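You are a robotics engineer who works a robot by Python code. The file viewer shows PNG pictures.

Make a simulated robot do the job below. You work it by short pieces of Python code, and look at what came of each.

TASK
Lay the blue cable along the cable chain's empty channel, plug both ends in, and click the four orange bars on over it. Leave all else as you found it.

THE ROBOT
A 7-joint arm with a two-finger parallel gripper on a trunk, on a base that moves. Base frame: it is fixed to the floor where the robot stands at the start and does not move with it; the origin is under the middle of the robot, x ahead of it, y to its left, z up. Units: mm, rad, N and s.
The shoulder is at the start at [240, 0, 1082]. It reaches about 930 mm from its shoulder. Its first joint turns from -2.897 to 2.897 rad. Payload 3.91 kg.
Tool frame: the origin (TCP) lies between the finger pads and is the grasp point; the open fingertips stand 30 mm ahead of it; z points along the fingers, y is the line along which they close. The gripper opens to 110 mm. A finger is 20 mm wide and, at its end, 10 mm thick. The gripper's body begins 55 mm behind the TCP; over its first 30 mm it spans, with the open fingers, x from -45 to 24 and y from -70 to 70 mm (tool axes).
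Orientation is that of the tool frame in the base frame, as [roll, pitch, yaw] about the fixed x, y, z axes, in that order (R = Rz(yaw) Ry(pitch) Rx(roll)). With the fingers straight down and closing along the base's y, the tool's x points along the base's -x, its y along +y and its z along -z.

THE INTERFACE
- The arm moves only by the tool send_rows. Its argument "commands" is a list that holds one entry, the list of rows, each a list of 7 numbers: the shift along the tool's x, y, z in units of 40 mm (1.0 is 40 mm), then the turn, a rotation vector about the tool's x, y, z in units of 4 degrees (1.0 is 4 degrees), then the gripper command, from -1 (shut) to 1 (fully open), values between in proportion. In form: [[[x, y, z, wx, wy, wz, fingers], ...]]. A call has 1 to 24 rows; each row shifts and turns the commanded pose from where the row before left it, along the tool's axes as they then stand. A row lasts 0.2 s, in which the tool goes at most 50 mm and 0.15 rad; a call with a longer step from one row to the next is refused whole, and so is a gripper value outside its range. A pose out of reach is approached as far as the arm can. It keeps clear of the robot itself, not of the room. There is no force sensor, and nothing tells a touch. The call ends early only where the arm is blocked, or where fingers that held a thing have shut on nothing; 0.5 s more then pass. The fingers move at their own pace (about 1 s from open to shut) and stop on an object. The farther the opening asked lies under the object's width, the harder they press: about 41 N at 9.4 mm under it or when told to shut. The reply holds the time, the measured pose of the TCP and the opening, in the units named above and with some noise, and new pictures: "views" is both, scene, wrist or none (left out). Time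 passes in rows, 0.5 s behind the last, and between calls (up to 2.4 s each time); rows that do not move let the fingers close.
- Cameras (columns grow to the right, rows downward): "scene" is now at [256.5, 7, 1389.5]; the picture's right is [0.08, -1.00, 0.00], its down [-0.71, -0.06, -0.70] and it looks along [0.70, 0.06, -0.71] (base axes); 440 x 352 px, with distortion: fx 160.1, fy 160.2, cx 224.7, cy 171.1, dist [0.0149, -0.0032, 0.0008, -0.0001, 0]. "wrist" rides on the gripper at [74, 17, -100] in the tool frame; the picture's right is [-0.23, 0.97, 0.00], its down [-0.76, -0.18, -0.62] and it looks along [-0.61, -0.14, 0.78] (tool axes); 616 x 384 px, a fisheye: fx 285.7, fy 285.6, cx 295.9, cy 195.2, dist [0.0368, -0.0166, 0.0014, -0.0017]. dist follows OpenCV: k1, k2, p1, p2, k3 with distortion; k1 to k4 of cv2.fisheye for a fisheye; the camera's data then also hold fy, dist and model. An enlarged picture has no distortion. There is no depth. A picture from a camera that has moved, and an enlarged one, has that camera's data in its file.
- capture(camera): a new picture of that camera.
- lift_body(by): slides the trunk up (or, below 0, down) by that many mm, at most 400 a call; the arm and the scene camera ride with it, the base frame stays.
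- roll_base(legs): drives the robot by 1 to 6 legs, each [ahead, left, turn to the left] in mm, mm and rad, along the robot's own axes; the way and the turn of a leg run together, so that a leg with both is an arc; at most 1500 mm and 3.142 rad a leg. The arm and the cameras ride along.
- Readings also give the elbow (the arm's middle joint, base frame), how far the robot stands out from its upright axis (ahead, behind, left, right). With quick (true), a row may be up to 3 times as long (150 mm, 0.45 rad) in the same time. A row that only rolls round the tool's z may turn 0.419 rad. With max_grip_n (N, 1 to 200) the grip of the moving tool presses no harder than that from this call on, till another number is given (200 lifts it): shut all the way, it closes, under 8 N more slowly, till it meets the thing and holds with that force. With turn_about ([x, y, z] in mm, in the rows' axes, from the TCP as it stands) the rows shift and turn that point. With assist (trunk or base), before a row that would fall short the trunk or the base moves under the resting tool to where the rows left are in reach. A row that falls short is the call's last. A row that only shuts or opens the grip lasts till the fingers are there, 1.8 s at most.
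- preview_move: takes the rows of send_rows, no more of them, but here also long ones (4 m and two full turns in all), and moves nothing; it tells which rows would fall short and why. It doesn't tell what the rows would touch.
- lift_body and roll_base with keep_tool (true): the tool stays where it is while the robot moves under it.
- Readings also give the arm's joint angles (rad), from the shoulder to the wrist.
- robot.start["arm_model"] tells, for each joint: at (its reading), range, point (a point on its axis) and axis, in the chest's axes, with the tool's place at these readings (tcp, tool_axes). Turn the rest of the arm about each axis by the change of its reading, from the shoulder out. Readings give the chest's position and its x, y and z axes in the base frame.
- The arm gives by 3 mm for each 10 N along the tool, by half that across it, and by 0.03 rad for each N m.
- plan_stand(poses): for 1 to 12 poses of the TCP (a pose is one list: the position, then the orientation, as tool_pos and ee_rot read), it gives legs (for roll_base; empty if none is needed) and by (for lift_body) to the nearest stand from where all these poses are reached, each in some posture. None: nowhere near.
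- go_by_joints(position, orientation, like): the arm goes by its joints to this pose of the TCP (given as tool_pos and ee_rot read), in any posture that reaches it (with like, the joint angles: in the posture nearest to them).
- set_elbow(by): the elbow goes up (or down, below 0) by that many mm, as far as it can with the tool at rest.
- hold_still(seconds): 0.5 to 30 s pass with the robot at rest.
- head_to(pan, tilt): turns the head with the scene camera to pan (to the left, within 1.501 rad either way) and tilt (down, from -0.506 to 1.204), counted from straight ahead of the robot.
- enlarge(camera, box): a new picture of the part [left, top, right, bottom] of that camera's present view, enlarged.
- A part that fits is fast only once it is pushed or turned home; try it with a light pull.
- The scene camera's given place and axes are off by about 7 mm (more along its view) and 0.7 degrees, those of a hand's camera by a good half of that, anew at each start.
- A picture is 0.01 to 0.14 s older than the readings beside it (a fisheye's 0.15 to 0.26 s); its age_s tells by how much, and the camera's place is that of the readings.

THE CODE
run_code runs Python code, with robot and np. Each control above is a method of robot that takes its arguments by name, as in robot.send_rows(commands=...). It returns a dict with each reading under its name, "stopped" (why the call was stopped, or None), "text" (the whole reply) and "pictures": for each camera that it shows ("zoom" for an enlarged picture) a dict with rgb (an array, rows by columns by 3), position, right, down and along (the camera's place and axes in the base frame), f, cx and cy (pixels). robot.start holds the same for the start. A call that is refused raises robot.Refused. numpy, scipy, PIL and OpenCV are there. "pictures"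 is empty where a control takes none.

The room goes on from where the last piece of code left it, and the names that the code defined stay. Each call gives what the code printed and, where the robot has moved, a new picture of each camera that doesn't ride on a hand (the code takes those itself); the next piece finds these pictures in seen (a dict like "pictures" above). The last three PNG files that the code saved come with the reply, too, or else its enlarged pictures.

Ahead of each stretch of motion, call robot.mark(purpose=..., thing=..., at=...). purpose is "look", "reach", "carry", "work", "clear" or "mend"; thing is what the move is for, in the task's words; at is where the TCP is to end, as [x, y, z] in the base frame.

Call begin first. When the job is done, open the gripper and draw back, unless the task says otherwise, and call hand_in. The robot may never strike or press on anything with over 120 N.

Request:
begin()

```text
The code runs in /workdir/runs/start0.
clock: 0.0
tool_pos: [373.2, -395.3, 988.9]
ee_rot: [3.141, 0.001, 3.141]
width: 110.0
joint angles: [0.25, 1.536, 1.241, 2.059, -1.698, -1.878, -2.323]
elbow: [582.7, -121.1, 1079.3]
trunk travel left (down, up): [-597.0, 86.0]
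robot x, y, heading: [1.1, -2.1, 0.008]
stands out: [652.0, 340.0, 340.0, 465.0]
chest position: [140.1, 0.5, 1081.9]
chest axes: [[1.0, 0.0, 0.0], [0.0, 1.0, 0.0], [0.0, 0.0, 1.0]]
head pan, tilt: [0.08, 0.791]
at 0 s; pictures: scene
```

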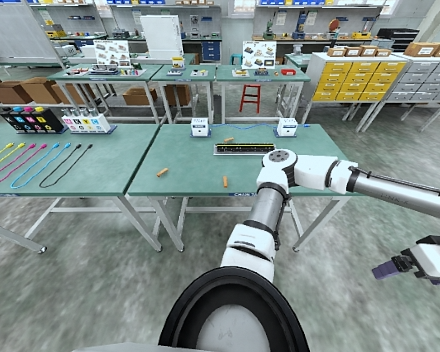

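```python
print(robot.start.keys())
print(robot.start['arm_model'])
print(robot.start['text'])
r=robot.enlarge(camera='scene',box=[140,100,340,210])
print(r['text'])
print({k:v for k,v in r['pictures']['zoom'].items() if k!='rgb'}, r['pictures']['zoom']['rgb'].shape)
r=robot.enlarge(camera='scene',box=[180,110,250,165])
r=robot.enlarge(camera='scene',box=[240,110,310,165])
```

```text
dict_keys(['stopped', 'text', 'clock', 'tool_pos', 'ee_rot', 'width', 'joint angles', 'elbow', 'trunk travel left (down, up)', 'robot x, y, heading', 'stands out', 'chest position', 'chest axes', 'head pan, tilt', 'pictures', 'arm_model'])
{'at': [0.24941, 1.53641, 1.24075, 2.05896, -1.69873, -1.87763, -2.32251], 'range': [[-2.86234, 2.86234], [-1.15192, 2.16421], [-2.56563, 2.56563], [0.03491, 2.56563], [-2.86234, 2.86234], [-2.00713, 2.00713], [-3.00197, 3.00197]], 'point': [[100.0, 0.0, 100.0], [100.0, 0.0, 0.0], [204.6, -26.6, -3.7], [440.8, -121.3, -1.0], [392.3, -224.4, 38.1], [233.0, -394.9, 112.1], [233.0, -394.9, 42.1]], 'axis': [[0.0, 0.0, -1.0], [-0.2469, -0.9691, 0.0], [0.9685, -0.2467, -0.0344], [-0.1115, -0.3059, -0.9455], [-0.6509, -0.6965, 0.3021], [-0.7306, 0.6828, 0.0001], [-0.0001, 0.0, -1.0]], 'slides': [False, False, False, False, False, False, False], 'tcp': [232.9, -394.9, -92.9], 'tool_axes': [[-1.0, -0.0002, 0.0001], [-0.0002, 1.0, 0.0], [-0.0001, 0.0, -1.0]]}
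clock: 0.0
tool_pos: [373.2, -395.3, 988.9]
ee_rot: [3.141, 0.001, 3.141]
width: 110.0
joint angles: [0.25, 1.536, 1.241, 2.059, -1.698, -1.878, -2.323]
elbow: [582.7, -121.1, 1079.3]
trunk travel left (down, up): [-597.0, 86.0]
robot x, y, heading: [1.1, -2.1, 0.008]
stands out: [652.0, 340.0, 340.0, 465.0]
chest position: [140.1, 0.5, 1081.9]
chest axes: [[1.0, 0.0, 0.0], [0.0, 1.0, 0.0], [0.0, 0.0, 1.0]]
head pan, tilt: [0.08, 0.791]
2.21 times; it has an f, cx and cy of its own
{'position': array([ 256.5,    7. , 1389.5]), 'right': array([ 0.0808, -0.9967,  0.    ]), 'down': array([-0.7089, -0.0575, -0.703 ]), 'along': array([ 0.7007,  0.0568, -0.7112]), 'f': 354.0, 'cx': 186.5, 'cy': 210.7, 'age_s': 0.033} (351, 440, 3)
at 0 s; pictures: 002_zoom.png, 003_zoom.png, 004_zoom.png
```

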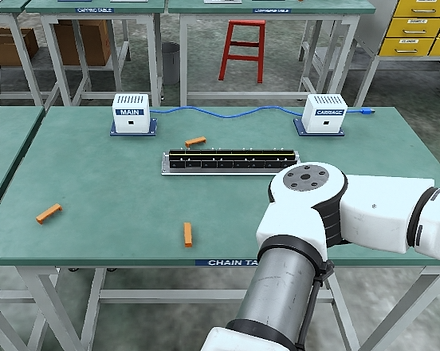

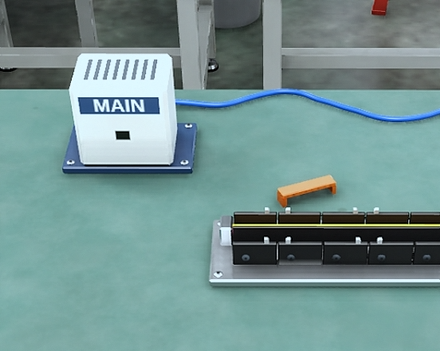

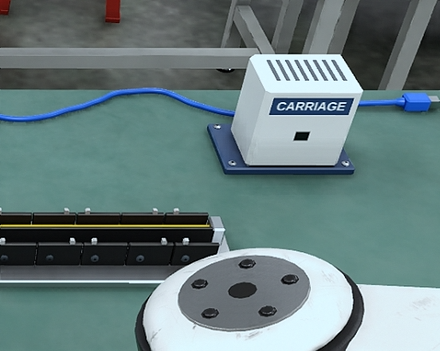

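```python
from PIL import Image
import cv2
def save(img,name,scale=1):
    im=Image.fromarray(np.asarray(img).astype(np.uint8))
    if scale!=1: im=im.resize((int(im.width*scale),int(im.height*scale)),Image.LANCZOS)
    im.save(name)
def zoom(cam,box,name=None,scale=2):
    r=robot.enlarge(camera=cam,box=[float(b) for b in box])
    p=r['pictures']['zoom']
    if name: save(p['rgb'],name,scale)
    return p
def ray(p,u,v):
    d=np.array(p['along'])+np.array(p['right'])*(u-p['cx'])/p['f']+np.array(p['down'])*(v-p['cy'])/p['f']
    return np.array(p['position']),d/np.linalg.norm(d)
def onz(p,u,v,z):
    o,d=ray(p,u,v); return o+d*(z-o[2])/d[2]
zA=zoom('scene',[208,128,282,170],'a.png')
zB=zoom('scene',[150,150,240,200],'b.png')
zC=zoom('scene',[120,100,370,270],'c.png')
for p in (zA,zB,zC): print({k:v for k,v in p.items() if k!='rgb'})
print(robot.start['pictures'].keys())
```

```text
{'position': array([ 256.5,    7. , 1389.5]), 'right': array([ 0.0808, -0.9967,  0.    ]), 'down': array([-0.7089, -0.0575, -0.703 ]), 'along': array([ 0.7007,  0.0568, -0.7112]), 'f': 953.5, 'cx': 99.4, 'cy': 306.9, 'age_s': 0.033}
{'position': array([ 256.5,    7. , 1389.5]), 'right': array([ 0.0808, -0.9967,  0.    ]), 'down': array([-0.7089, -0.0575, -0.703 ]), 'along': array([ 0.7007,  0.0568, -0.7112]), 'f': 784.8, 'cx': 364.8, 'cy': 156.3, 'age_s': 0.033}
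{'position': array([ 256.5,    7. , 1389.5]), 'right': array([ 0.0808, -0.9967,  0.    ]), 'down': array([-0.7089, -0.0575, -0.703 ]), 'along': array([ 0.7007,  0.0568, -0.7112]), 'f': 284.0, 'cx': 184.6, 'cy': 151.0, 'age_s': 0.033}
dict_keys(['scene', 'wrist'])
at 0 s; pictures: a.png, b.png, c.png
```

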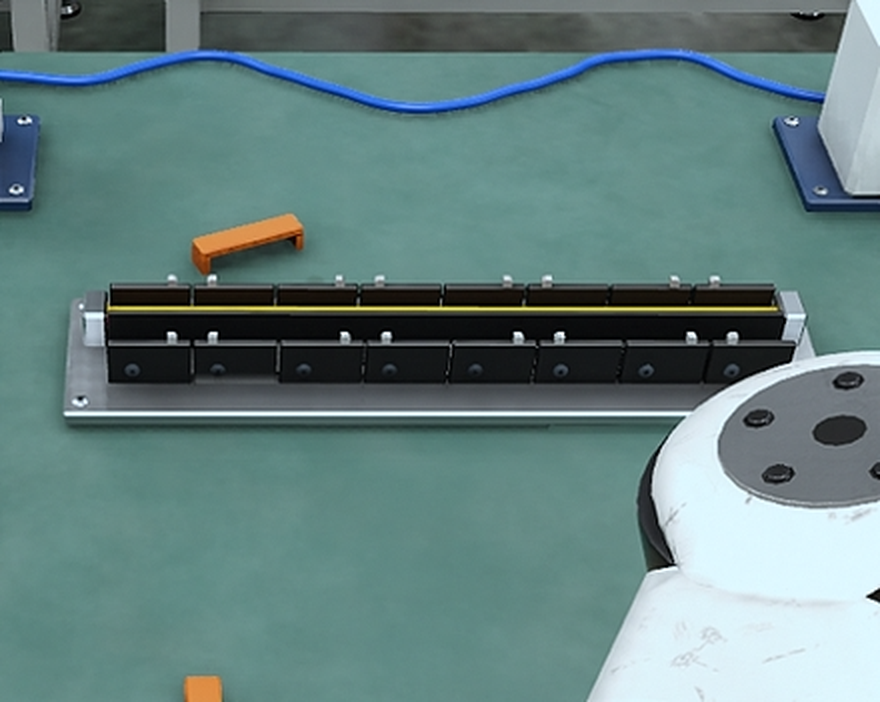

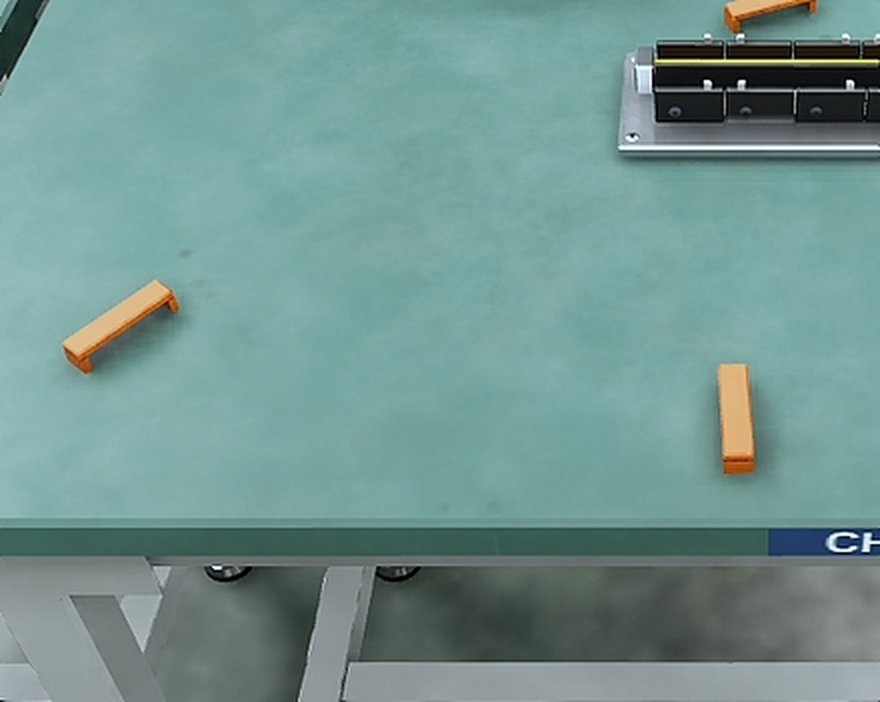

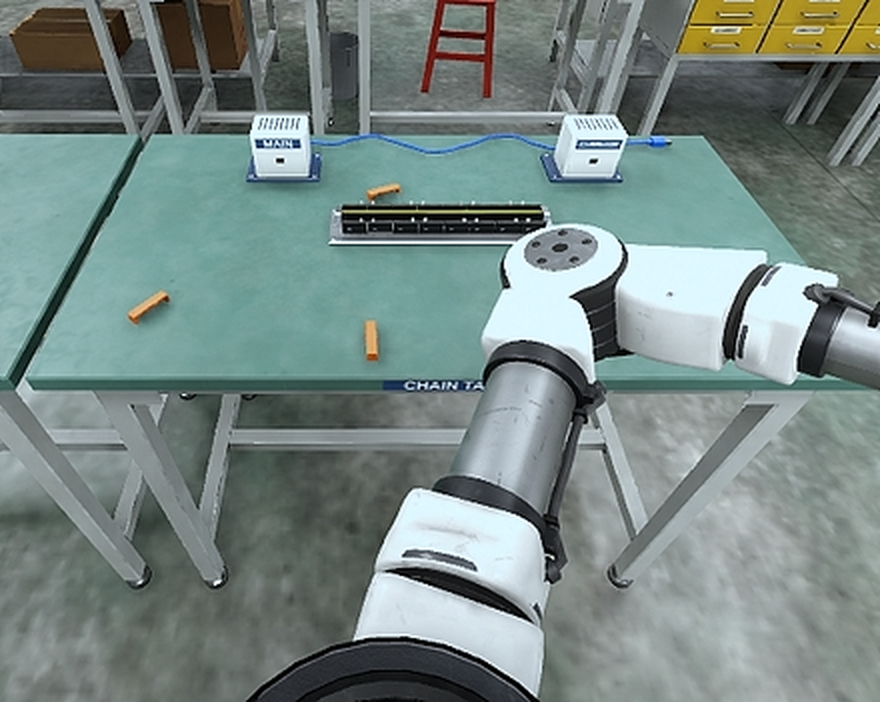

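```python
zD=zoom('scene',[125,185,205,260],'a.png')
zE=zoom('scene',[280,180,370,260],'b.png')
w=robot.capture(camera='wrist')['pictures']['wrist']
print({k:v for k,v in w.items() if k!='rgb'})
save(w['rgb'],'c.png',1.5)
print({k:v for k,v in robot.start['pictures']['scene'].items() if k!='rgb'})
for z in (700,750,800,850):
    print(z,[onz(zC,u/2,v/2,z).round() for u,v in [(30,377),(142,134),(703,135),(330,242)]])
print(onz(zC,110,291,0),onz(zC,309,291,0))
```

```text
{'position': array([ 299.8, -376.6, 1091.5]), 'right': array([2.259e-01, 9.742e-01, 1.000e-04]), 'down': array([ 0.7618, -0.1767,  0.6233]), 'along': array([ 0.6072, -0.1407, -0.782 ]), 'f': 285.7, 'cx': 295.9, 'cy': 195.2, 'fy': 285.6, 'dist': array([ 0.0368, -0.0166,  0.0014, -0.0017]), 'model': 'fisheye', 'age_s': 0.258}
{'position': array([ 256.5,    7. , 1389.5]), 'right': array([ 0.0808, -0.9967,  0.    ]), 'down': array([-0.7089, -0.0575, -0.703 ]), 'along': array([ 0.7007,  0.0568, -0.7112]), 'f': 160.1, 'cx': 224.7, 'cy': 171.1, 'fy': 160.2, 'dist': array([ 0.0149, -0.0032,  0.0008, -0.0001,  0.    ]), 'model': 'radial', 'age_s': 0.033}
700 [array([736., 560., 700.]), array([1459.,  654.,  700.]), array([1564., -693.,  700.]), array([1090.,  150.,  700.])]
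750 [array([701., 520., 750.]), array([1372.,  607.,  750.]), array([1469., -642.,  750.]), array([1030.,  139.,  750.])]
800 [array([666., 479., 800.]), array([1285.,  560.,  800.]), array([1374., -591.,  800.]), array([969., 129., 800.])]
850 [array([631., 439., 850.]), array([1198.,  514.,  850.]), array([1279., -541.,  850.]), array([909., 119., 850.])]
[690.02432563 388.30211467   0.        ] [ 764.39845646 -529.13224419    0.        ]
at 0 s; pictures: a.png, b.png, c.png
```

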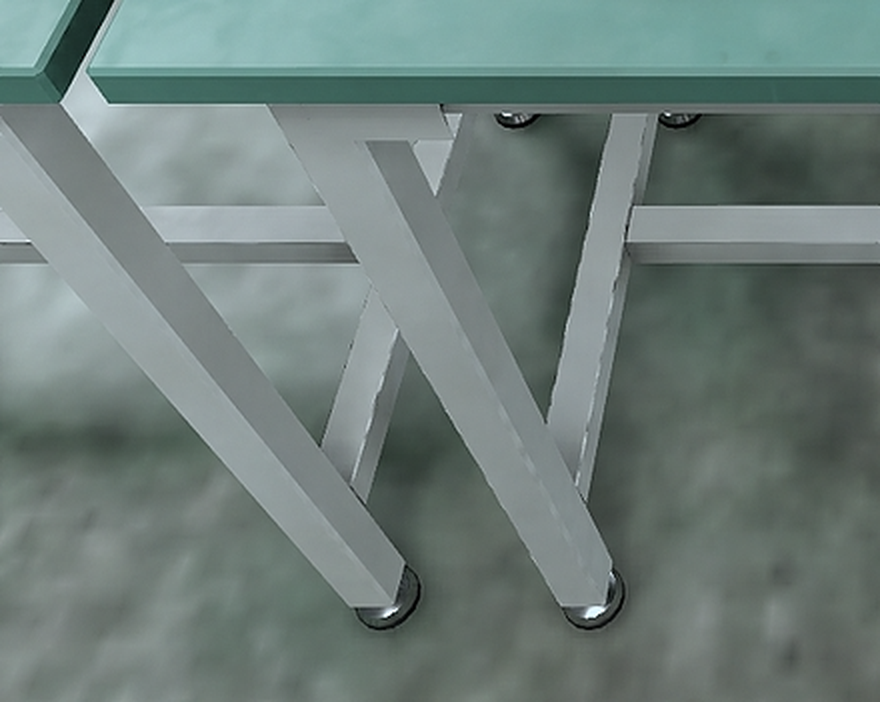

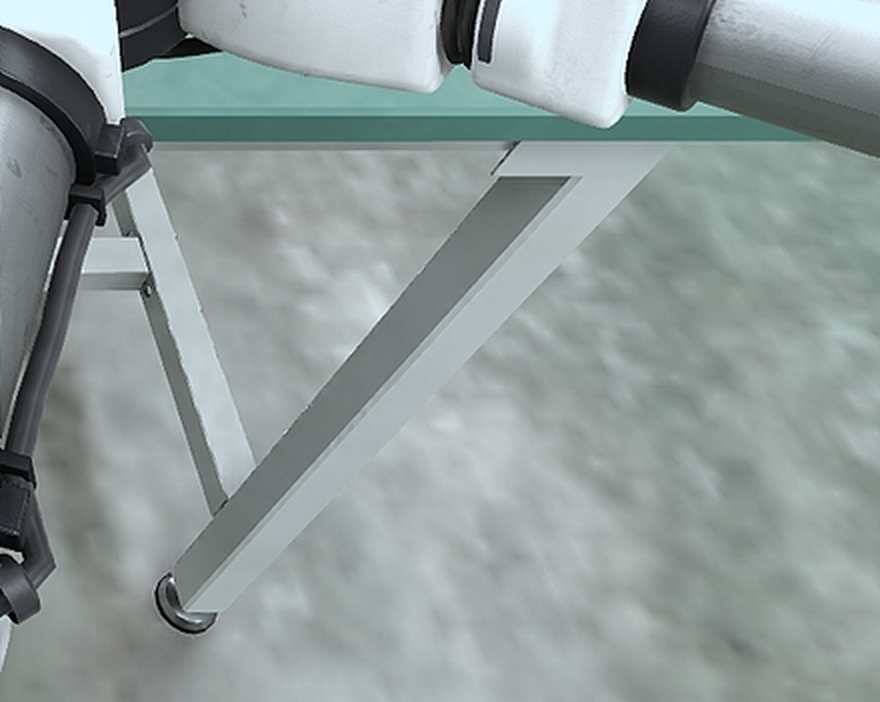

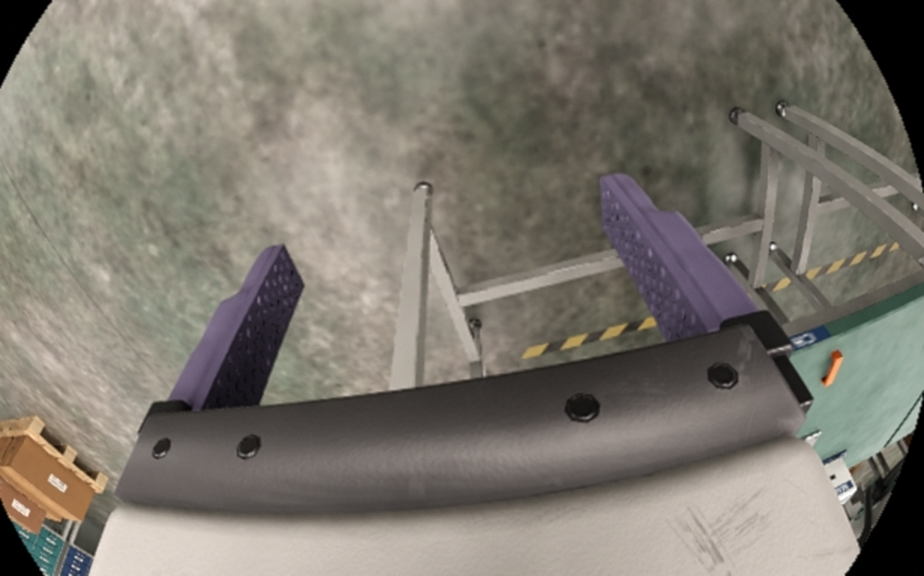

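```python
def ray(p,u,v):
    m=p.get('model')
    if m is None:
        x=(u-p['cx'])/p['f']; y=(v-p['cy'])/p.get('fy',p['f']); dc=np.array([x,y,1.])
    elif m=='fisheye':
        x=(u-p['cx'])/p['f']; y=(v-p['cy'])/p['fy']; td=np.hypot(x,y); k=p['dist']; t=td
        for _ in range(20):
            t=td/(1+k[0]*t**2+k[1]*t**4+k[2]*t**6+k[3]*t**8)
        dc=np.array([np.sin(t)*x/max(td,1e-9),np.sin(t)*y/max(td,1e-9),np.cos(t)])
    else:
        K=np.array([[p['f'],0,p['cx']],[0,p['fy'],p['cy']],[0,0,1]])
        x,y=cv2.undistortPoints(np.array([[[u,v]]],float),K,np.array(p['dist']))[0,0]; dc=np.array([x,y,1.])
    d=dc[0]*np.array(p['right'])+dc[1]*np.array(p['down'])+dc[2]*np.array(p['along'])
    return np.array(p['position'],float),d/np.linalg.norm(d)
def proj(p,X):
    X=np.array(X,float)-np.array(p['position'])
    x,y,z=X@np.array(p['right']),X@np.array(p['down']),X@np.array(p['along'])
    m=p.get('model')
    if m is None: return np.array([p['cx']+p['f']*x/z,p['cy']+p.get('fy',p['f'])*y/z])
    if m=='fisheye':
        r=np.hypot(x,y); t=np.arctan2(r,z); k=p['dist']; td=t*(1+k[0]*t**2+k[1]*t**4+k[2]*t**6+k[3]*t**8)
        return np.array([p['cx']+p['f']*td*x/max(r,1e-9),p['cy']+p['fy']*td*y/max(r,1e-9)])
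    K=np.array([[p['f'],0,p['cx']],[0,p['fy'],p['cy']],[0,0,1]])
    return cv2.projectPoints(np.array([[x,y,z]]),np.zeros(3),np.zeros(3),K,np.array(p['dist']))[0][0,0]
def tri(rays):
    A=np.zeros((3,3));b=np.zeros(3)
    for o,d in rays:
        M=np.eye(3)-np.outer(d,d);A+=M;b+=M@o
    X=np.linalg.solve(A,b)
    return X,[round(float(np.linalg.norm(np.cross(X-o,d))),1) for o,d in rays]
zW=zoom('wrist',[510,200,610,350],'a.png')
print({k:v for k,v in zW.items() if k!='rgb'})
print(tri([ray(w,833/1.5,368/1.5),ray(zB,736/2,411/2)]))
```

```text
{'position': array([ 299.8, -376.6, 1091.5]), 'right': array([2.259e-01, 9.742e-01, 1.000e-04]), 'down': array([ 0.7618, -0.1767,  0.6233]), 'along': array([ 0.6072, -0.1407, -0.782 ]), 'f': 290.0, 'cx': -6.1, 'cy': -6.1, 'age_s': 0.258}
(array([735.10027572,  43.25225486, 837.52012507]), [1.0, 1.0])
at 0 s; pictures: a.png
```

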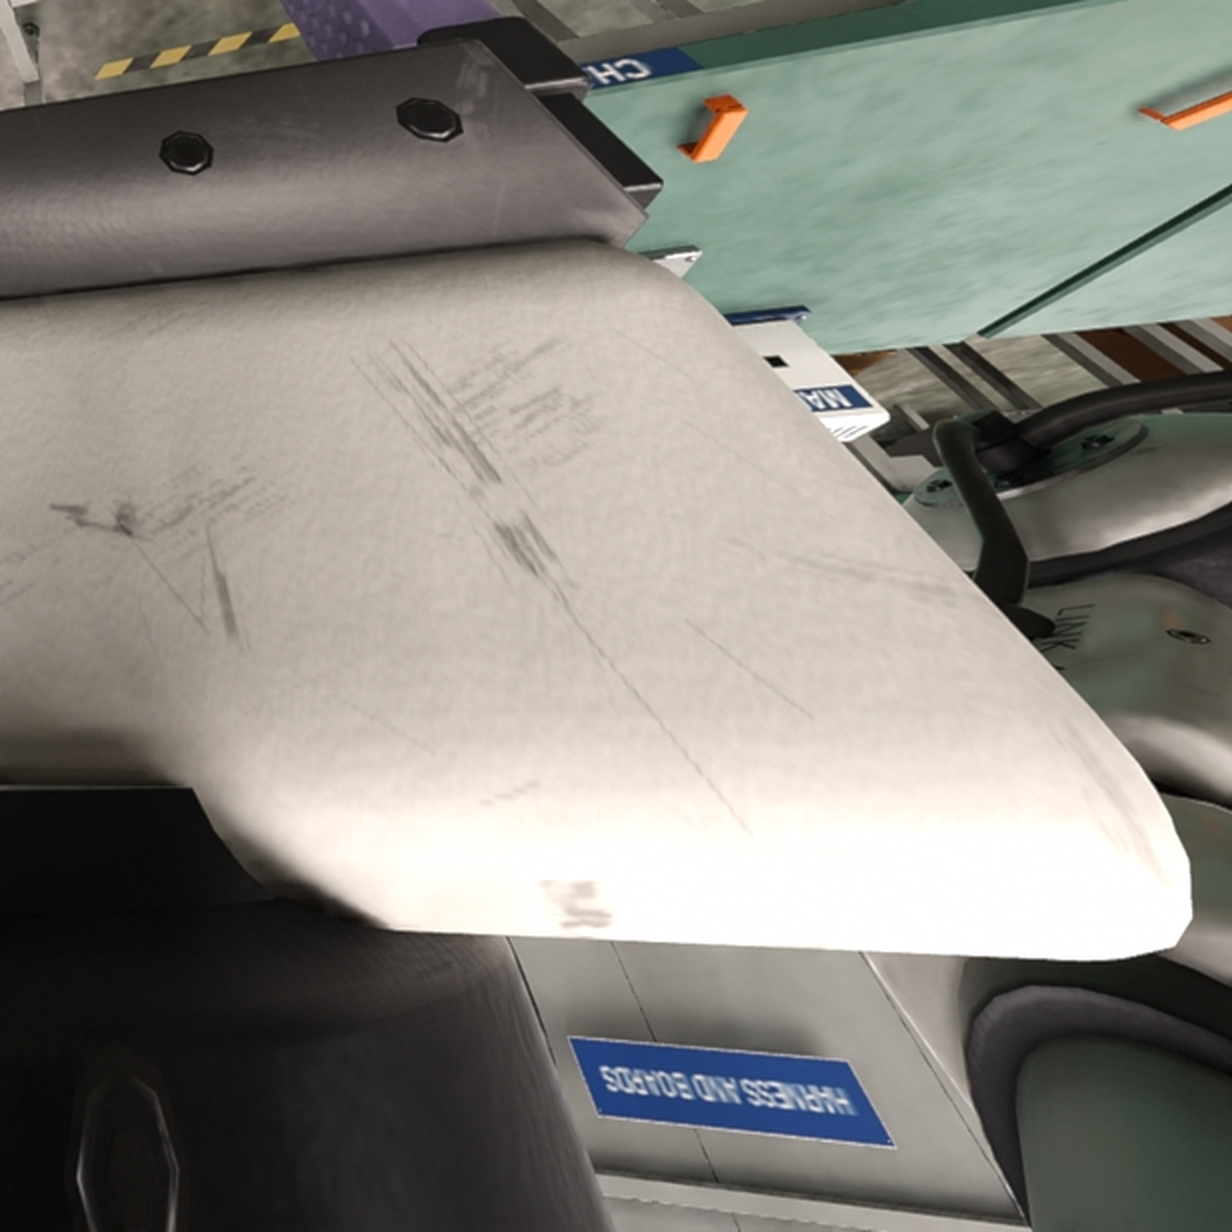

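```python
zM=zoom('scene',[180,105,250,161],'a.png')
zK=zoom('scene',[250,105,322,161],'b.png')
print(tri([ray(zW,718/2,130/2),ray(zB,736/2,411/2)]))
print(tri([ray(zW,690/2,256/2),ray(zA,80/2,401/2)]))
for z in (820,):
    print(z,[onz(zC,u/2,v/2,z).round() for u,v in [(30,377),(142,134),(703,135),(330,242)]])
```

```text
(array([734.67377938,  43.07207888, 838.50268967]), [0.7, 0.7])
(array([933.90240184, 116.20289485, 837.02541285]), [0.7, 0.7])
820 [array([652., 463., 820.]), array([1250.,  542.,  820.]), array([1336., -571.,  820.]), array([945., 125., 820.])]
at 0 s; pictures: a.png, b.png
```

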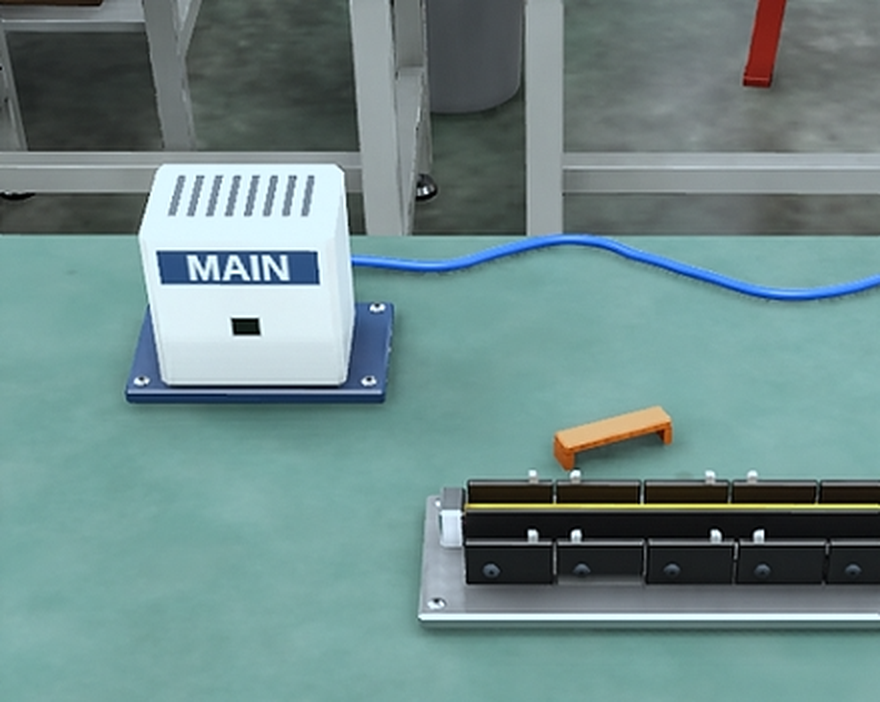

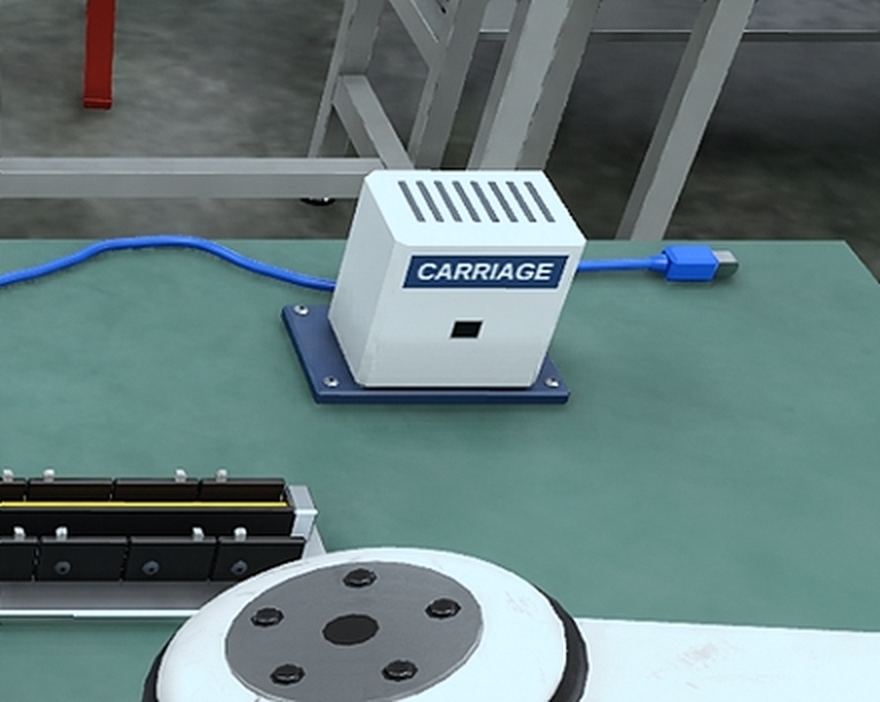

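```python
from scipy.spatial.transform import Rotation as Rot
TH=0.081
def Rz(a): return Rot.from_euler('z',a).as_matrix()
def T(X): return Rz(-TH)@np.array(X,float)   # base->table
def B(X): return Rz(TH)@np.array(X,float)
ZT=828
np.set_printoptions(precision=1,suppress=True,linewidth=150)
pts={'edgeFL':(zC,30,377,ZT),'edgeBL':(zC,142,134,ZT),'edgeBR':(zC,703,135,ZT),
'plateFL':(zM,420,620,ZT+6),'mainFL':(zM,163,385,ZT+8),'mainFR':(zM,345,385,ZT+8),'carFL':(zK,360,387,ZT+8),'carFR':(zK,533,387,ZT+8),
'plug':(zK,690,262,ZT+8),'plugtip':(zK,738,262,ZT+8),'chainFLbot':(zA,110,382,ZT+6),'chainFRtop':(zA,795,341,ZT+40),'chainFLtop':(zA,108,341,ZT+40),'chainBLtop':(zA,110,284,ZT+40),
'bar1':(zB,118,318,ZT+15),'bar2':(zB,736,411,ZT+15),'bar3':(zA,247,234,ZT+15),'cabL':(zM,352,261,ZT+3),'cabM':(zM,800,294,ZT+3)}
for k,(p,u,v,z) in pts.items(): print(k,T(onz(p,u/2,v/2,z)))
def Rdown(yaw): # yaw in table frame; 0 = start orientation
    return Rz(TH+yaw)@np.diag([-1.,1,-1])
def eul(R): return Rot.from_matrix(R).as_euler('xyz').tolist()
poses=[list(B(p))+eul(Rdown(y)) for p,y in [((1230,-560,860),-1.57),((1230,150,860),1.57),((1060,130,890),0),((1060,-350,890),0),((960,-100,870),1.57)]]
print(robot.plan_stand(poses=poses))
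print(robot.plan_stand(poses=poses[1:]))
```

```text
edgeFL [681.6 403.2 828. ]
edgeBL [1275.3  432.4  828. ]
edgeBR [1271.3 -667.9  828. ]
plateFL [931.9  47.2 834. ]
mainFL [1111.8  183.2  836. ]
mainFR [1111.8   93.1  836. ]
carFL [1109.4 -352.4  836. ]
carFR [1109.4 -439.7  836. ]
plug [1232.5 -563.   836. ]
plugtip [1232.5 -589.4  836. ]
chainFLbot [957.1  27.5 834. ]
chainFRtop [ 943.5 -280.8  868. ]
chainFLtop [943.5  26.8 868. ]
chainBLtop [986.8  27.3 868. ]
bar1 [792.8 284.6 843. ]
bar2 [732.6 -16.8 843. ]
bar3 [1064.4  -38.   843. ]
cabL [1240.3   99.4  831. ]
cabM [1206.2 -140.5  831. ]
{'stopped': None, 'text': 'legs: [[525.0, -225.0, 0.0]]\nby: 0.0', 'legs': [[525.0, -225.0, 0.0]], 'by': 0.0, 'pictures': {}}
{'stopped': None, 'text': 'legs: [[450.0, 0.0, 0.0]]\nby: 0.0', 'legs': [[450.0, 0.0, 0.0]], 'by': 0.0, 'pictures': {}}
at 0 s; pictures: scene
```

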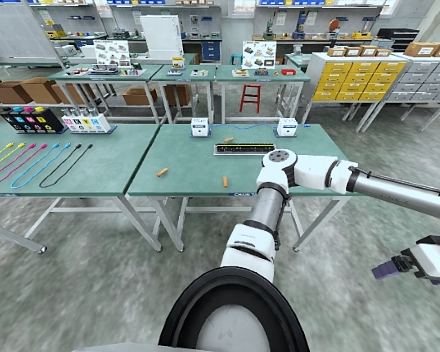

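```python
S0=dict(zA=zA,zB=zB,zC=zC,zM=zM,zK=zK,zW=zW)
tgt=B((445,-160,0))
leg=Rz(-TH/2)@tgt
tcp_end=tgt+Rz(TH)@np.array([373,-395,989])
robot.mark(purpose='reach',thing='blue cable',at=tcp_end.tolist())
r=robot.roll_base(legs=[[float(leg[0]),float(leg[1]),TH]])
print(r['text']); last=r
```

```text
clock: 3.0
tool_pos: [865.4, -484.9, 988.8]
ee_rot: [-3.141, 0.001, -3.065]
width: 110.0
joint angles: [0.25, 1.536, 1.241, 2.059, -1.698, -1.878, -2.323]
elbow: [1053.1, -194.4, 1080.2]
trunk travel left (down, up): [-597.0, 86.0]
robot x, y, heading: [466.5, -121.9, 0.074]
stands out: [651.0, 340.0, 340.0, 465.0]
chest position: [603.4, -109.7, 1081.7]
chest axes: [[0.997, 0.077, 0.0005], [-0.077, 0.997, -0.0002], [-0.0005, 0.0002, 1.0]]
head pan, tilt: [0.08, 0.791]
at 3 s; pictures: scene
```

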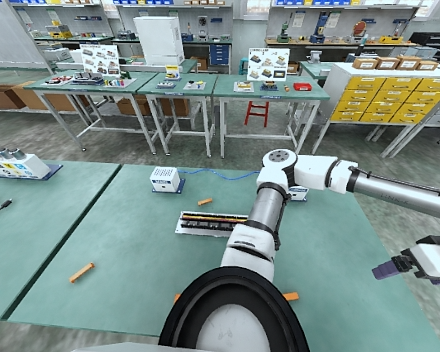

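```python
z1A=zoom('scene',[172,185,250,245],'a.png')
z1M=zoom('scene',[140,150,214,208],'b.png')
w1=robot.capture(camera='wrist')['pictures']['wrist']; save(w1['rgb'],'c.png',1.5)
```

```text
at 3 s; pictures: a.png, b.png, c.png
```

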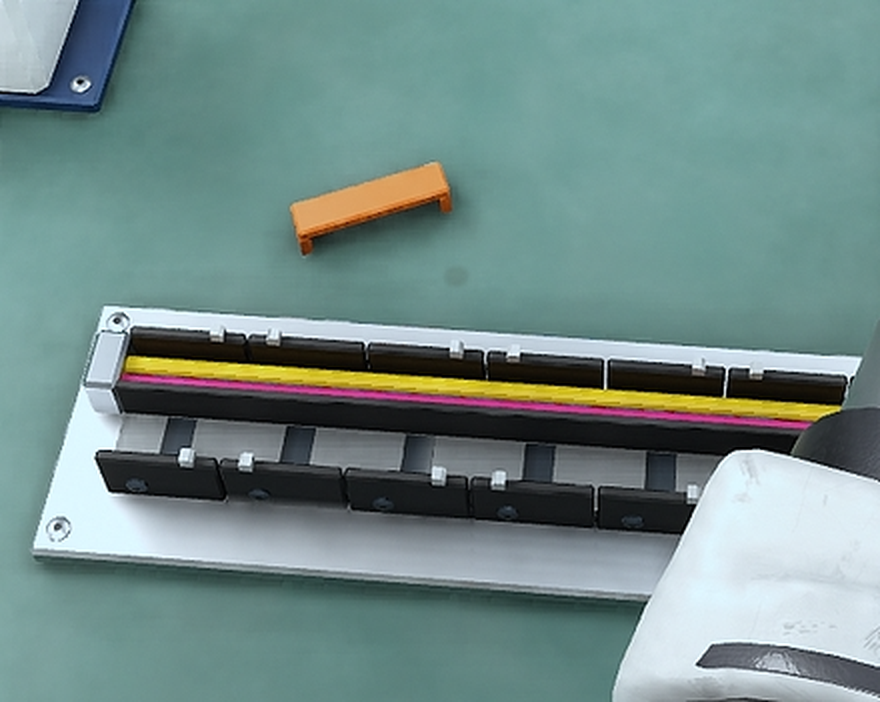

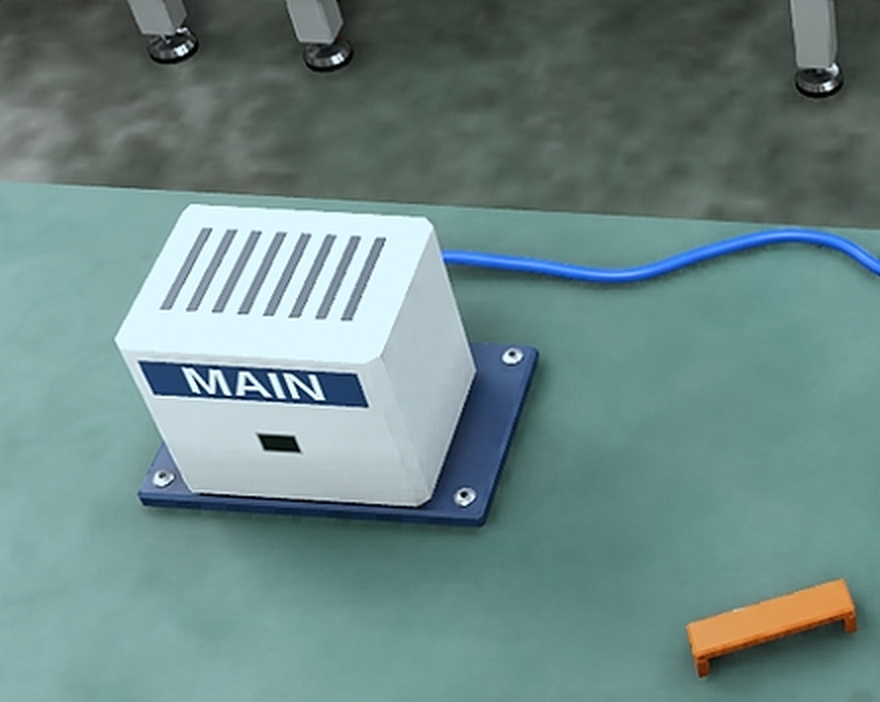

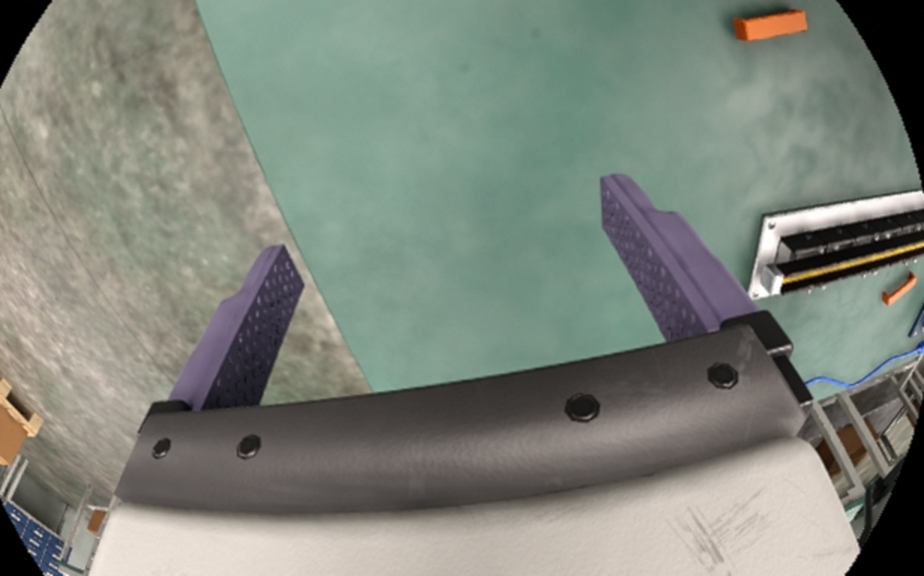

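```python
def r2(p,u,v,s=2): return ray(p,(u+0.5)/s-0.5,(v+0.5)/s-0.5)
def on2(p,u,v,z,s=2): return T(onz(p,(u+0.5)/s-0.5,(v+0.5)/s-0.5,z))
pairs={'plate screw FL':((zA,80,401),(z1A,58,527)),
'main screw FL':((zM,141,381),(z1M,163,478)),
'main screw FR':((zM,369,381),(z1M,464,496)),
'main screw BR':((zM,377,308),(z1M,512,355)),
'main socket':((zM,245.5,326.5),(z1M,279,443)),
'pegF1':((zA,172,334),(z1A,187,453)),'pegF2':((zA,213,334),(z1A,246,457)),'pegF3':((zA,345,334),(z1A,439,471)),'pegF4':((zA,386,334),(z1A,499,475)),
'pegB1':((zA,172,277),(z1A,217,330)),'pegB2':((zA,212,277),(z1A,273,333)),
'wallFLtop':((zA,108,342),(z1A,96,453)),
'main topBL':((zM,160,165),(z1M,190,205)),
'cable dip':((zM,430,266),(z1M,615,274)),'cable crest':((zM,575,240),(z1M,800,236)),
'bar3 c':((zA,247,234),(z1A,370,197)),
}
for k,(a,b) in pairs.items():
    X,e=tri([r2(*a),r2(*b)]); print(k,T(X),e)
z1K=zoom('scene',[275,160,349,218],'a.png')
z1W=zoom('wrist',[470,100,616,230],'b.png',1.5)
z1b=zoom('scene',[255,270,329,328],'c.png')
```

```text
plate screw FL [950.4  40.7 827.7] [1.1, 1.1]
main screw FL [1124.2  195.9  829.4] [1.5, 1.5]
main screw FR [1123.8   81.8  830.1] [1.0, 1.0]
main screw BR [1193.6   82.3  829.7] [1.0, 1.0]
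main socket [1115.4  138.6  866. ] [1.3, 1.3]
pegF1 [965.2  -2.2 855.2] [1.0, 1.0]
pegF2 [965.3 -21.  855.2] [1.0, 1.0]
pegF3 [965.3 -81.9 855.3] [1.0, 1.0]
pegF4 [ 965.4 -100.8  855.2] [0.9, 0.9]
pegB1 [1007.9   -2.   856.5] [1.3, 1.3]
pegB2 [1008.1  -20.9  856.5] [1.1, 1.1]
wallFLtop [965.   27.6 850.8] [0.9, 0.9]
main topBL [1183.5  182.4  914.3] [1.9, 1.9]
cable dip [1249.2   56.2  821.6] [2.5, 2.5]
cable crest [1268.8  -21.1  828.1] [0.3, 0.3]
bar3 c [1079.   -39.3  832.8] [1.2, 1.2]
at 3 s; pictures: a.png, b.png, c.png
```

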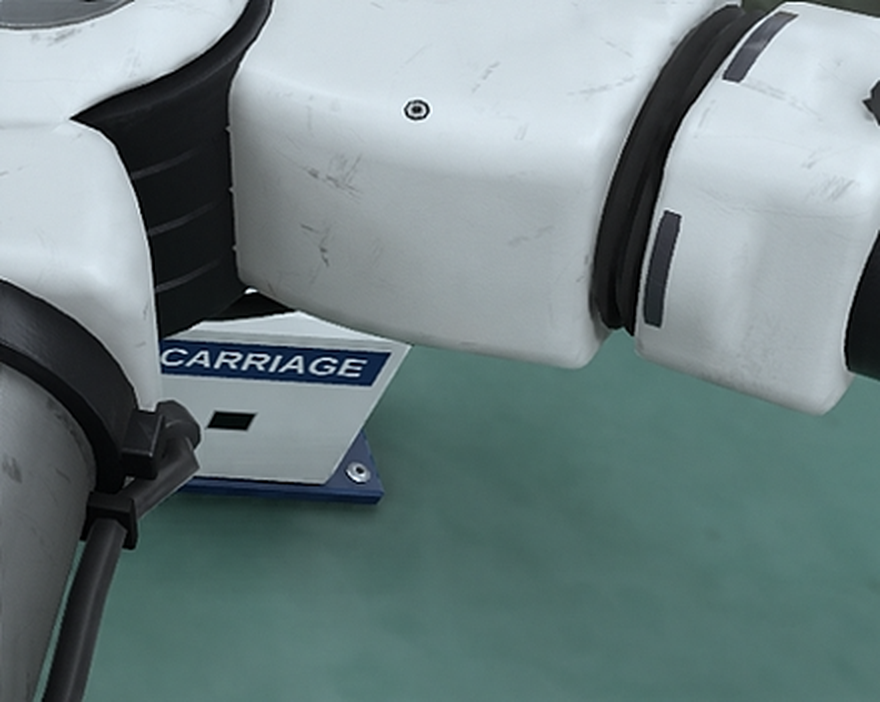

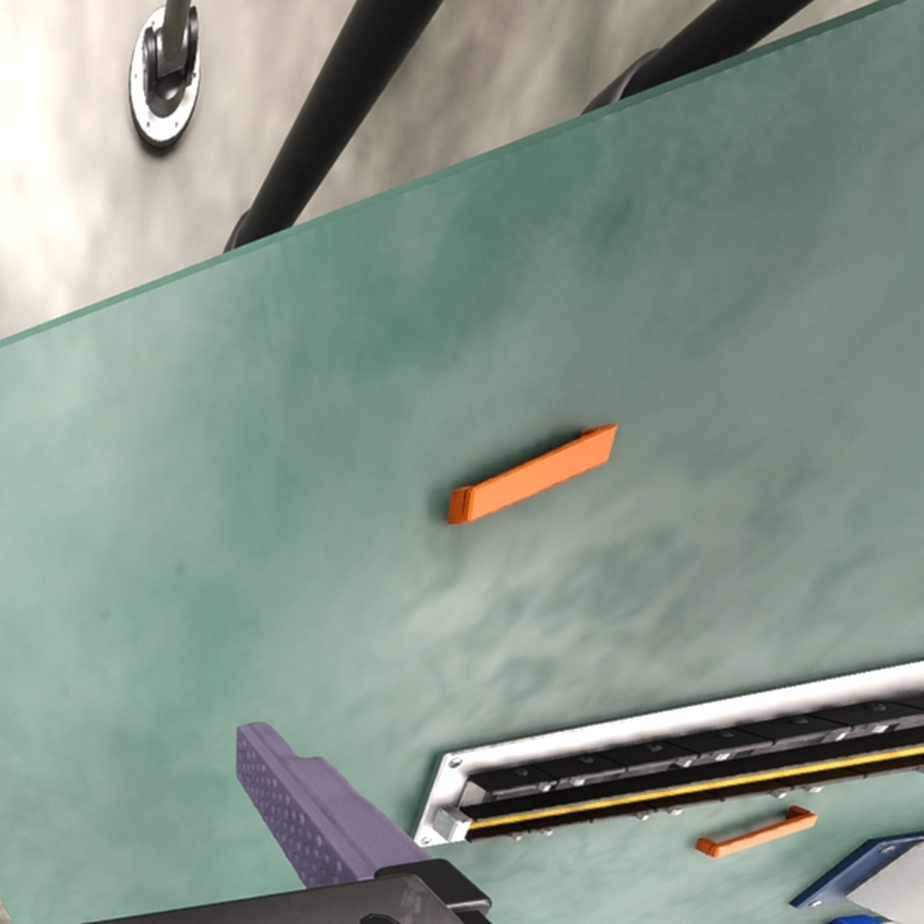

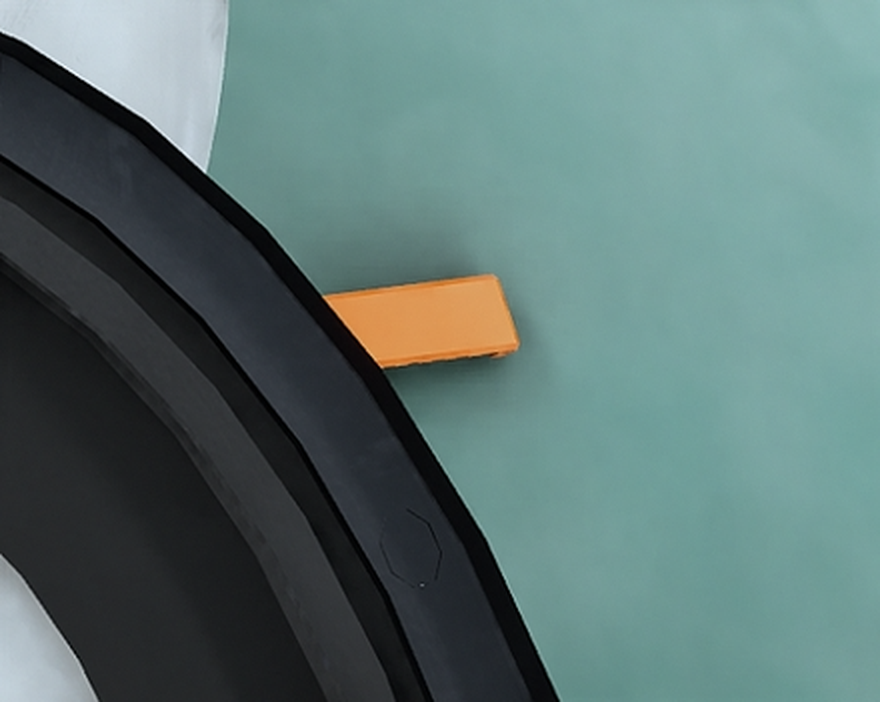

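```python
from scipy.spatial.transform import Slerp
from scipy.interpolate import PchipInterpolator
def Rof(r): return Rot.from_euler('xyz',r['ee_rot']).as_matrix()
cmd={'p':np.array(last['tool_pos'],float),'R':Rof(last),'w':110.}
def resync(r=None):
    r=r or last
    cmd['p']=np.array(r['tool_pos'],float); cmd['R']=Rof(r)
def plan(wps,vmax=42.,wmax=0.13,ramp=2):
    """wps: list of (pos in bench frame, R base or None, width or None); smooth path through them"""
    P=[cmd['p']];Rs=[cmd['R']];W=[cmd['w']]
    for p,R,w in wps:
        P.append(B(p));Rs.append(Rs[-1] if R is None else R);W.append(W[-1] if w is None else w)
    P=np.array(P)
    s=[0.]
    for i in range(1,len(P)):
        a=np.linalg.norm(Rot.from_matrix(Rs[i-1].T@Rs[i]).as_rotvec())
        s.append(s[-1]+max(np.linalg.norm(P[i]-P[i-1])/vmax,a/wmax,1e-3))
    s=np.array(s);L=s[-1]
    PT=np.array([T(p) for p in P])
    f=PchipInterpolator(s,PT);sl=Slerp(s,Rot.from_matrix(np.array(Rs)))
    n=max(1,int(np.ceil(L)))
    while True:
        v=np.array([min(1,(i+1)/(ramp+1),(n-i)/(ramp+1)) for i in range(n)])
        if v.sum()>=L-1e-9:
            ss=np.clip(np.cumsum(v)/v.sum()*L,0,L)
            pp=np.vstack([PT[:1],f(ss)])
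            if np.linalg.norm(np.diff(pp,axis=0),axis=1).max()<49: break
        n+=1
    return [(B(f(x)),sl(x).as_matrix(),float(np.interp(x,s,W))) for x in ss]
def torows(poses,p=None,R=None):
    p=cmd['p'] if p is None else p;R=cmd['R'] if R is None else R;rows=[]
    for q,Q,w in poses:
        rows.append([float(x) for x in list(R.T@(q-p)/40)+list(np.degrees(Rot.from_matrix(R.T@Q).as_rotvec())/4)+[np.clip(w/55-1,-1,1)]])
        p,R=q,Q
    return rows
def show(r):
    e=np.array(r['tool_pos'])-cmd['p']
    ea=np.degrees(Rz(-TH)@Rot.from_matrix(Rof(r)@cmd['R'].T).as_rotvec())
    print('t',r['clock'],'pos',T(r['tool_pos']),'err',T(e),'angerr',np.round(ea,2).tolist(),'w',r['width'],'stopped',r['stopped'],'q',r['joint angles'],'elbow',T(r['elbow']))
def run(poses,**kw):
    global last
    for i in range(0,len(poses),24):
        ch=poses[i:i+24]
        r=robot.send_rows(commands=[torows(ch)],**kw); last=r
        cmd['p'],cmd['R'],cmd['w']=ch[-1]
        show(r)
        if r['stopped']:
            print(r['text']); resync(); return r
    return r
def go(wps,vmax=42.,wmax=0.13,ramp=2,**kw): return run(plan(wps,vmax,wmax,ramp),**kw)
def grip(w,n=1,**kw): return run([(cmd['p'],cmd['R'],w)]*n,**kw)
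def prev(wps):
    R=cmd['R'];ps=[]
    for p,Q,w in wps:
        R=R if Q is None else Q; ps.append((B(p),R,cmd['w']))
    print(robot.preview_move(commands=[torows(ps)])['text'])
def mark(purpose,thing,p): robot.mark(purpose=purpose,thing=thing,at=[float(x) for x in B(p)])
D=np.radians
print(on2(zK,690,258,830),on2(zK,738,262,826),on2(zK,652,264,826),on2(zK,580,266,824))
print(on2(z1M,165,243,826),on2(zM,142,258,826))
print(T(tri([r2(zK,466,329.5),r2(z1K,231,420.5)])[0]))
prev([((1250,-573,960),Rdown(D(-90)),None),((1250,-573,852),None,None),((1240,-560,1050),None,None),((976,-560,1050),None,None),((976,-560,852),None,None),((976,-500,1000),None,None),((1255,190,1000),Rdown(D(89)),None),((1255,190,852),None,None),((1200,100,1200),None,None),((976,100,1200),None,None),((976,270,860),None,None),((1060,138,891),Rdown(0),None)])
```

```text
[1248.  -570.5  830. ] [1250.7 -599.7  826. ] [1248.5 -550.9  826. ] [1249.9 -511.8  824. ]
[1246.5  243.5  826. ] [1252.8  216.   826. ]
[1114.1 -398.8  866.4]
would fall short: row 10 (row 10: the arm would meet the robot's body; short by 80.0 mm and 0.0 rad; another posture of the arm reaches the last pose; with assist the robot looks for a place from which the rows are in reach)
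at 3 s; pictures: scene
```

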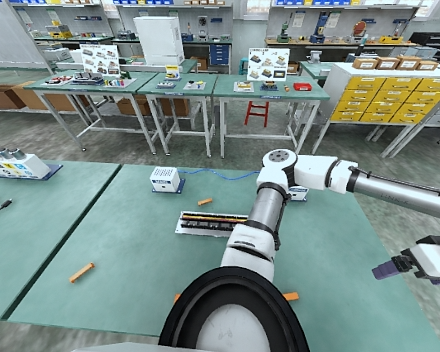

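```python
mark('reach','blue cable (right plug)',(1250,-572,852))
r=go([((1150,-568,975),Rdown(D(-70)),55),((1250,-572,915),Rdown(D(-90)),45)])
def cap(cam='wrist'):
    rr=robot.capture(camera=cam); return rr['pictures'][cam]
w2=cap(); save(w2['rgb'],'a.png',1.5)
c=proj(w2,B((1250,-572,826)));print(c)
w2z=zoom('wrist',[c[0]-70,c[1]-60,c[0]+70,c[1]+60],'b.png',1.5)
print({k:v for k,v in w2z.items() if k!='rgb'},w2z['rgb'].shape)
```

```text
t 6.4 pos [1252.  -573.   912.4] err [ 2.  -1.  -2.6] angerr [-0.06, 0.21, 0.24] w 45.9 stopped None q [0.262, 1.581, 1.464, 0.747, -1.501, -1.653, 0.557] elbow [1034.1 -285.8 1092. ]
[293.1 113.5]
{'position': array([1305.5, -393.8, 1013.2]), 'right': array([ 1. , -0.1, -0. ]), 'down': array([-0.1, -0.8,  0.6]), 'along': array([-0.1, -0.6, -0.8]), 'f': 1139.5, 'cx': 320.5, 'cy': 663.4, 'age_s': 0.255} (616, 616, 3)
at 6 s; pictures: scene, a.png, b.png
```

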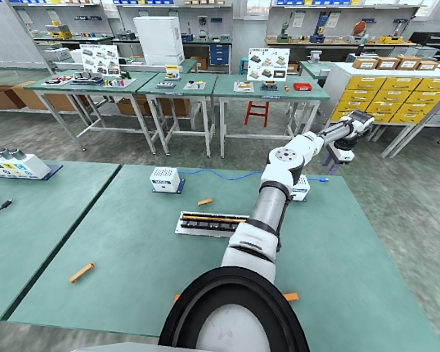

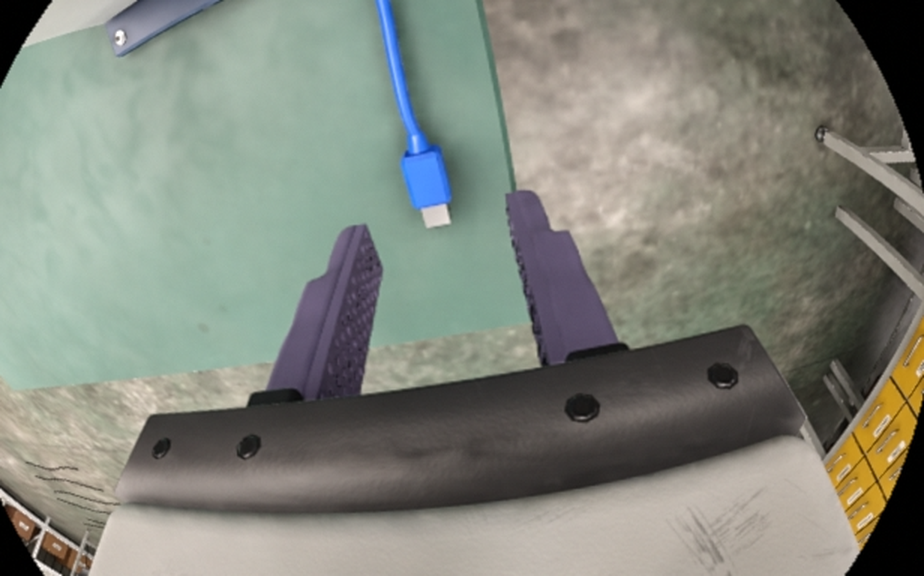

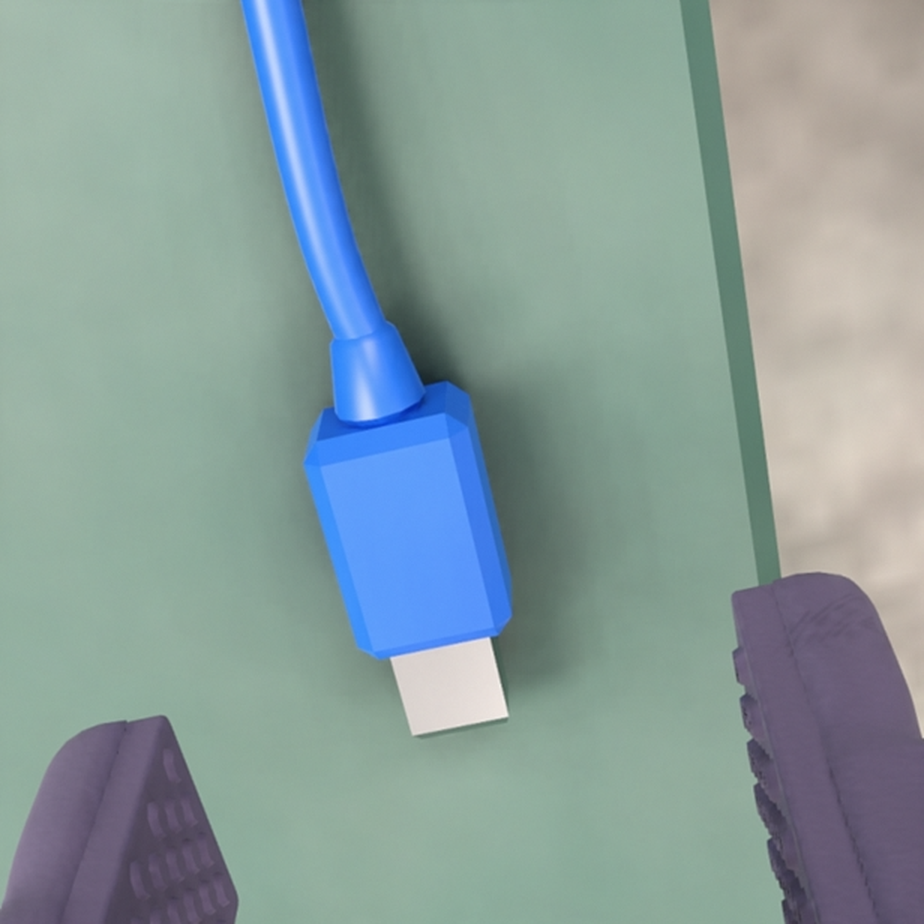

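```python
def avgpose(n=6):
    ps=[];Rs=[]
    for i in range(n):
        rr=robot.capture(camera='wrist'); p=rr['pictures']['wrist']
        ps.append(p['position']);Rs.append(np.array([p['right'],p['down'],p['along']]).T)
    return np.array(ps),np.array(Rs),rr
ps,Rs_,rr=avgpose(3); print(ps,[np.round(x[:,2],4).tolist() for x in Rs_],rr.keys(),rr['text'])
st2=dict(last)
z2P=zoom('scene',[290,135,364,193],'a.png',3)
w2f=zoom('wrist',[170,110,430,280],'b.png',2)
w2k=zoom('wrist',[50,0,160,70],'c.png',1.5)
```

```text
[[1305.5 -393.8 1013.2]
 [1305.5 -393.8 1013.2]
 [1305.5 -393.8 1013.2]] [[-0.0913, -0.616, -0.7824], [-0.0913, -0.616, -0.7824], [-0.0913, -0.616, -0.7824]] dict_keys(['stopped', 'text', 'taken', 'pictures']) taken
at 6 s; pictures: a.png, b.png, c.png
```

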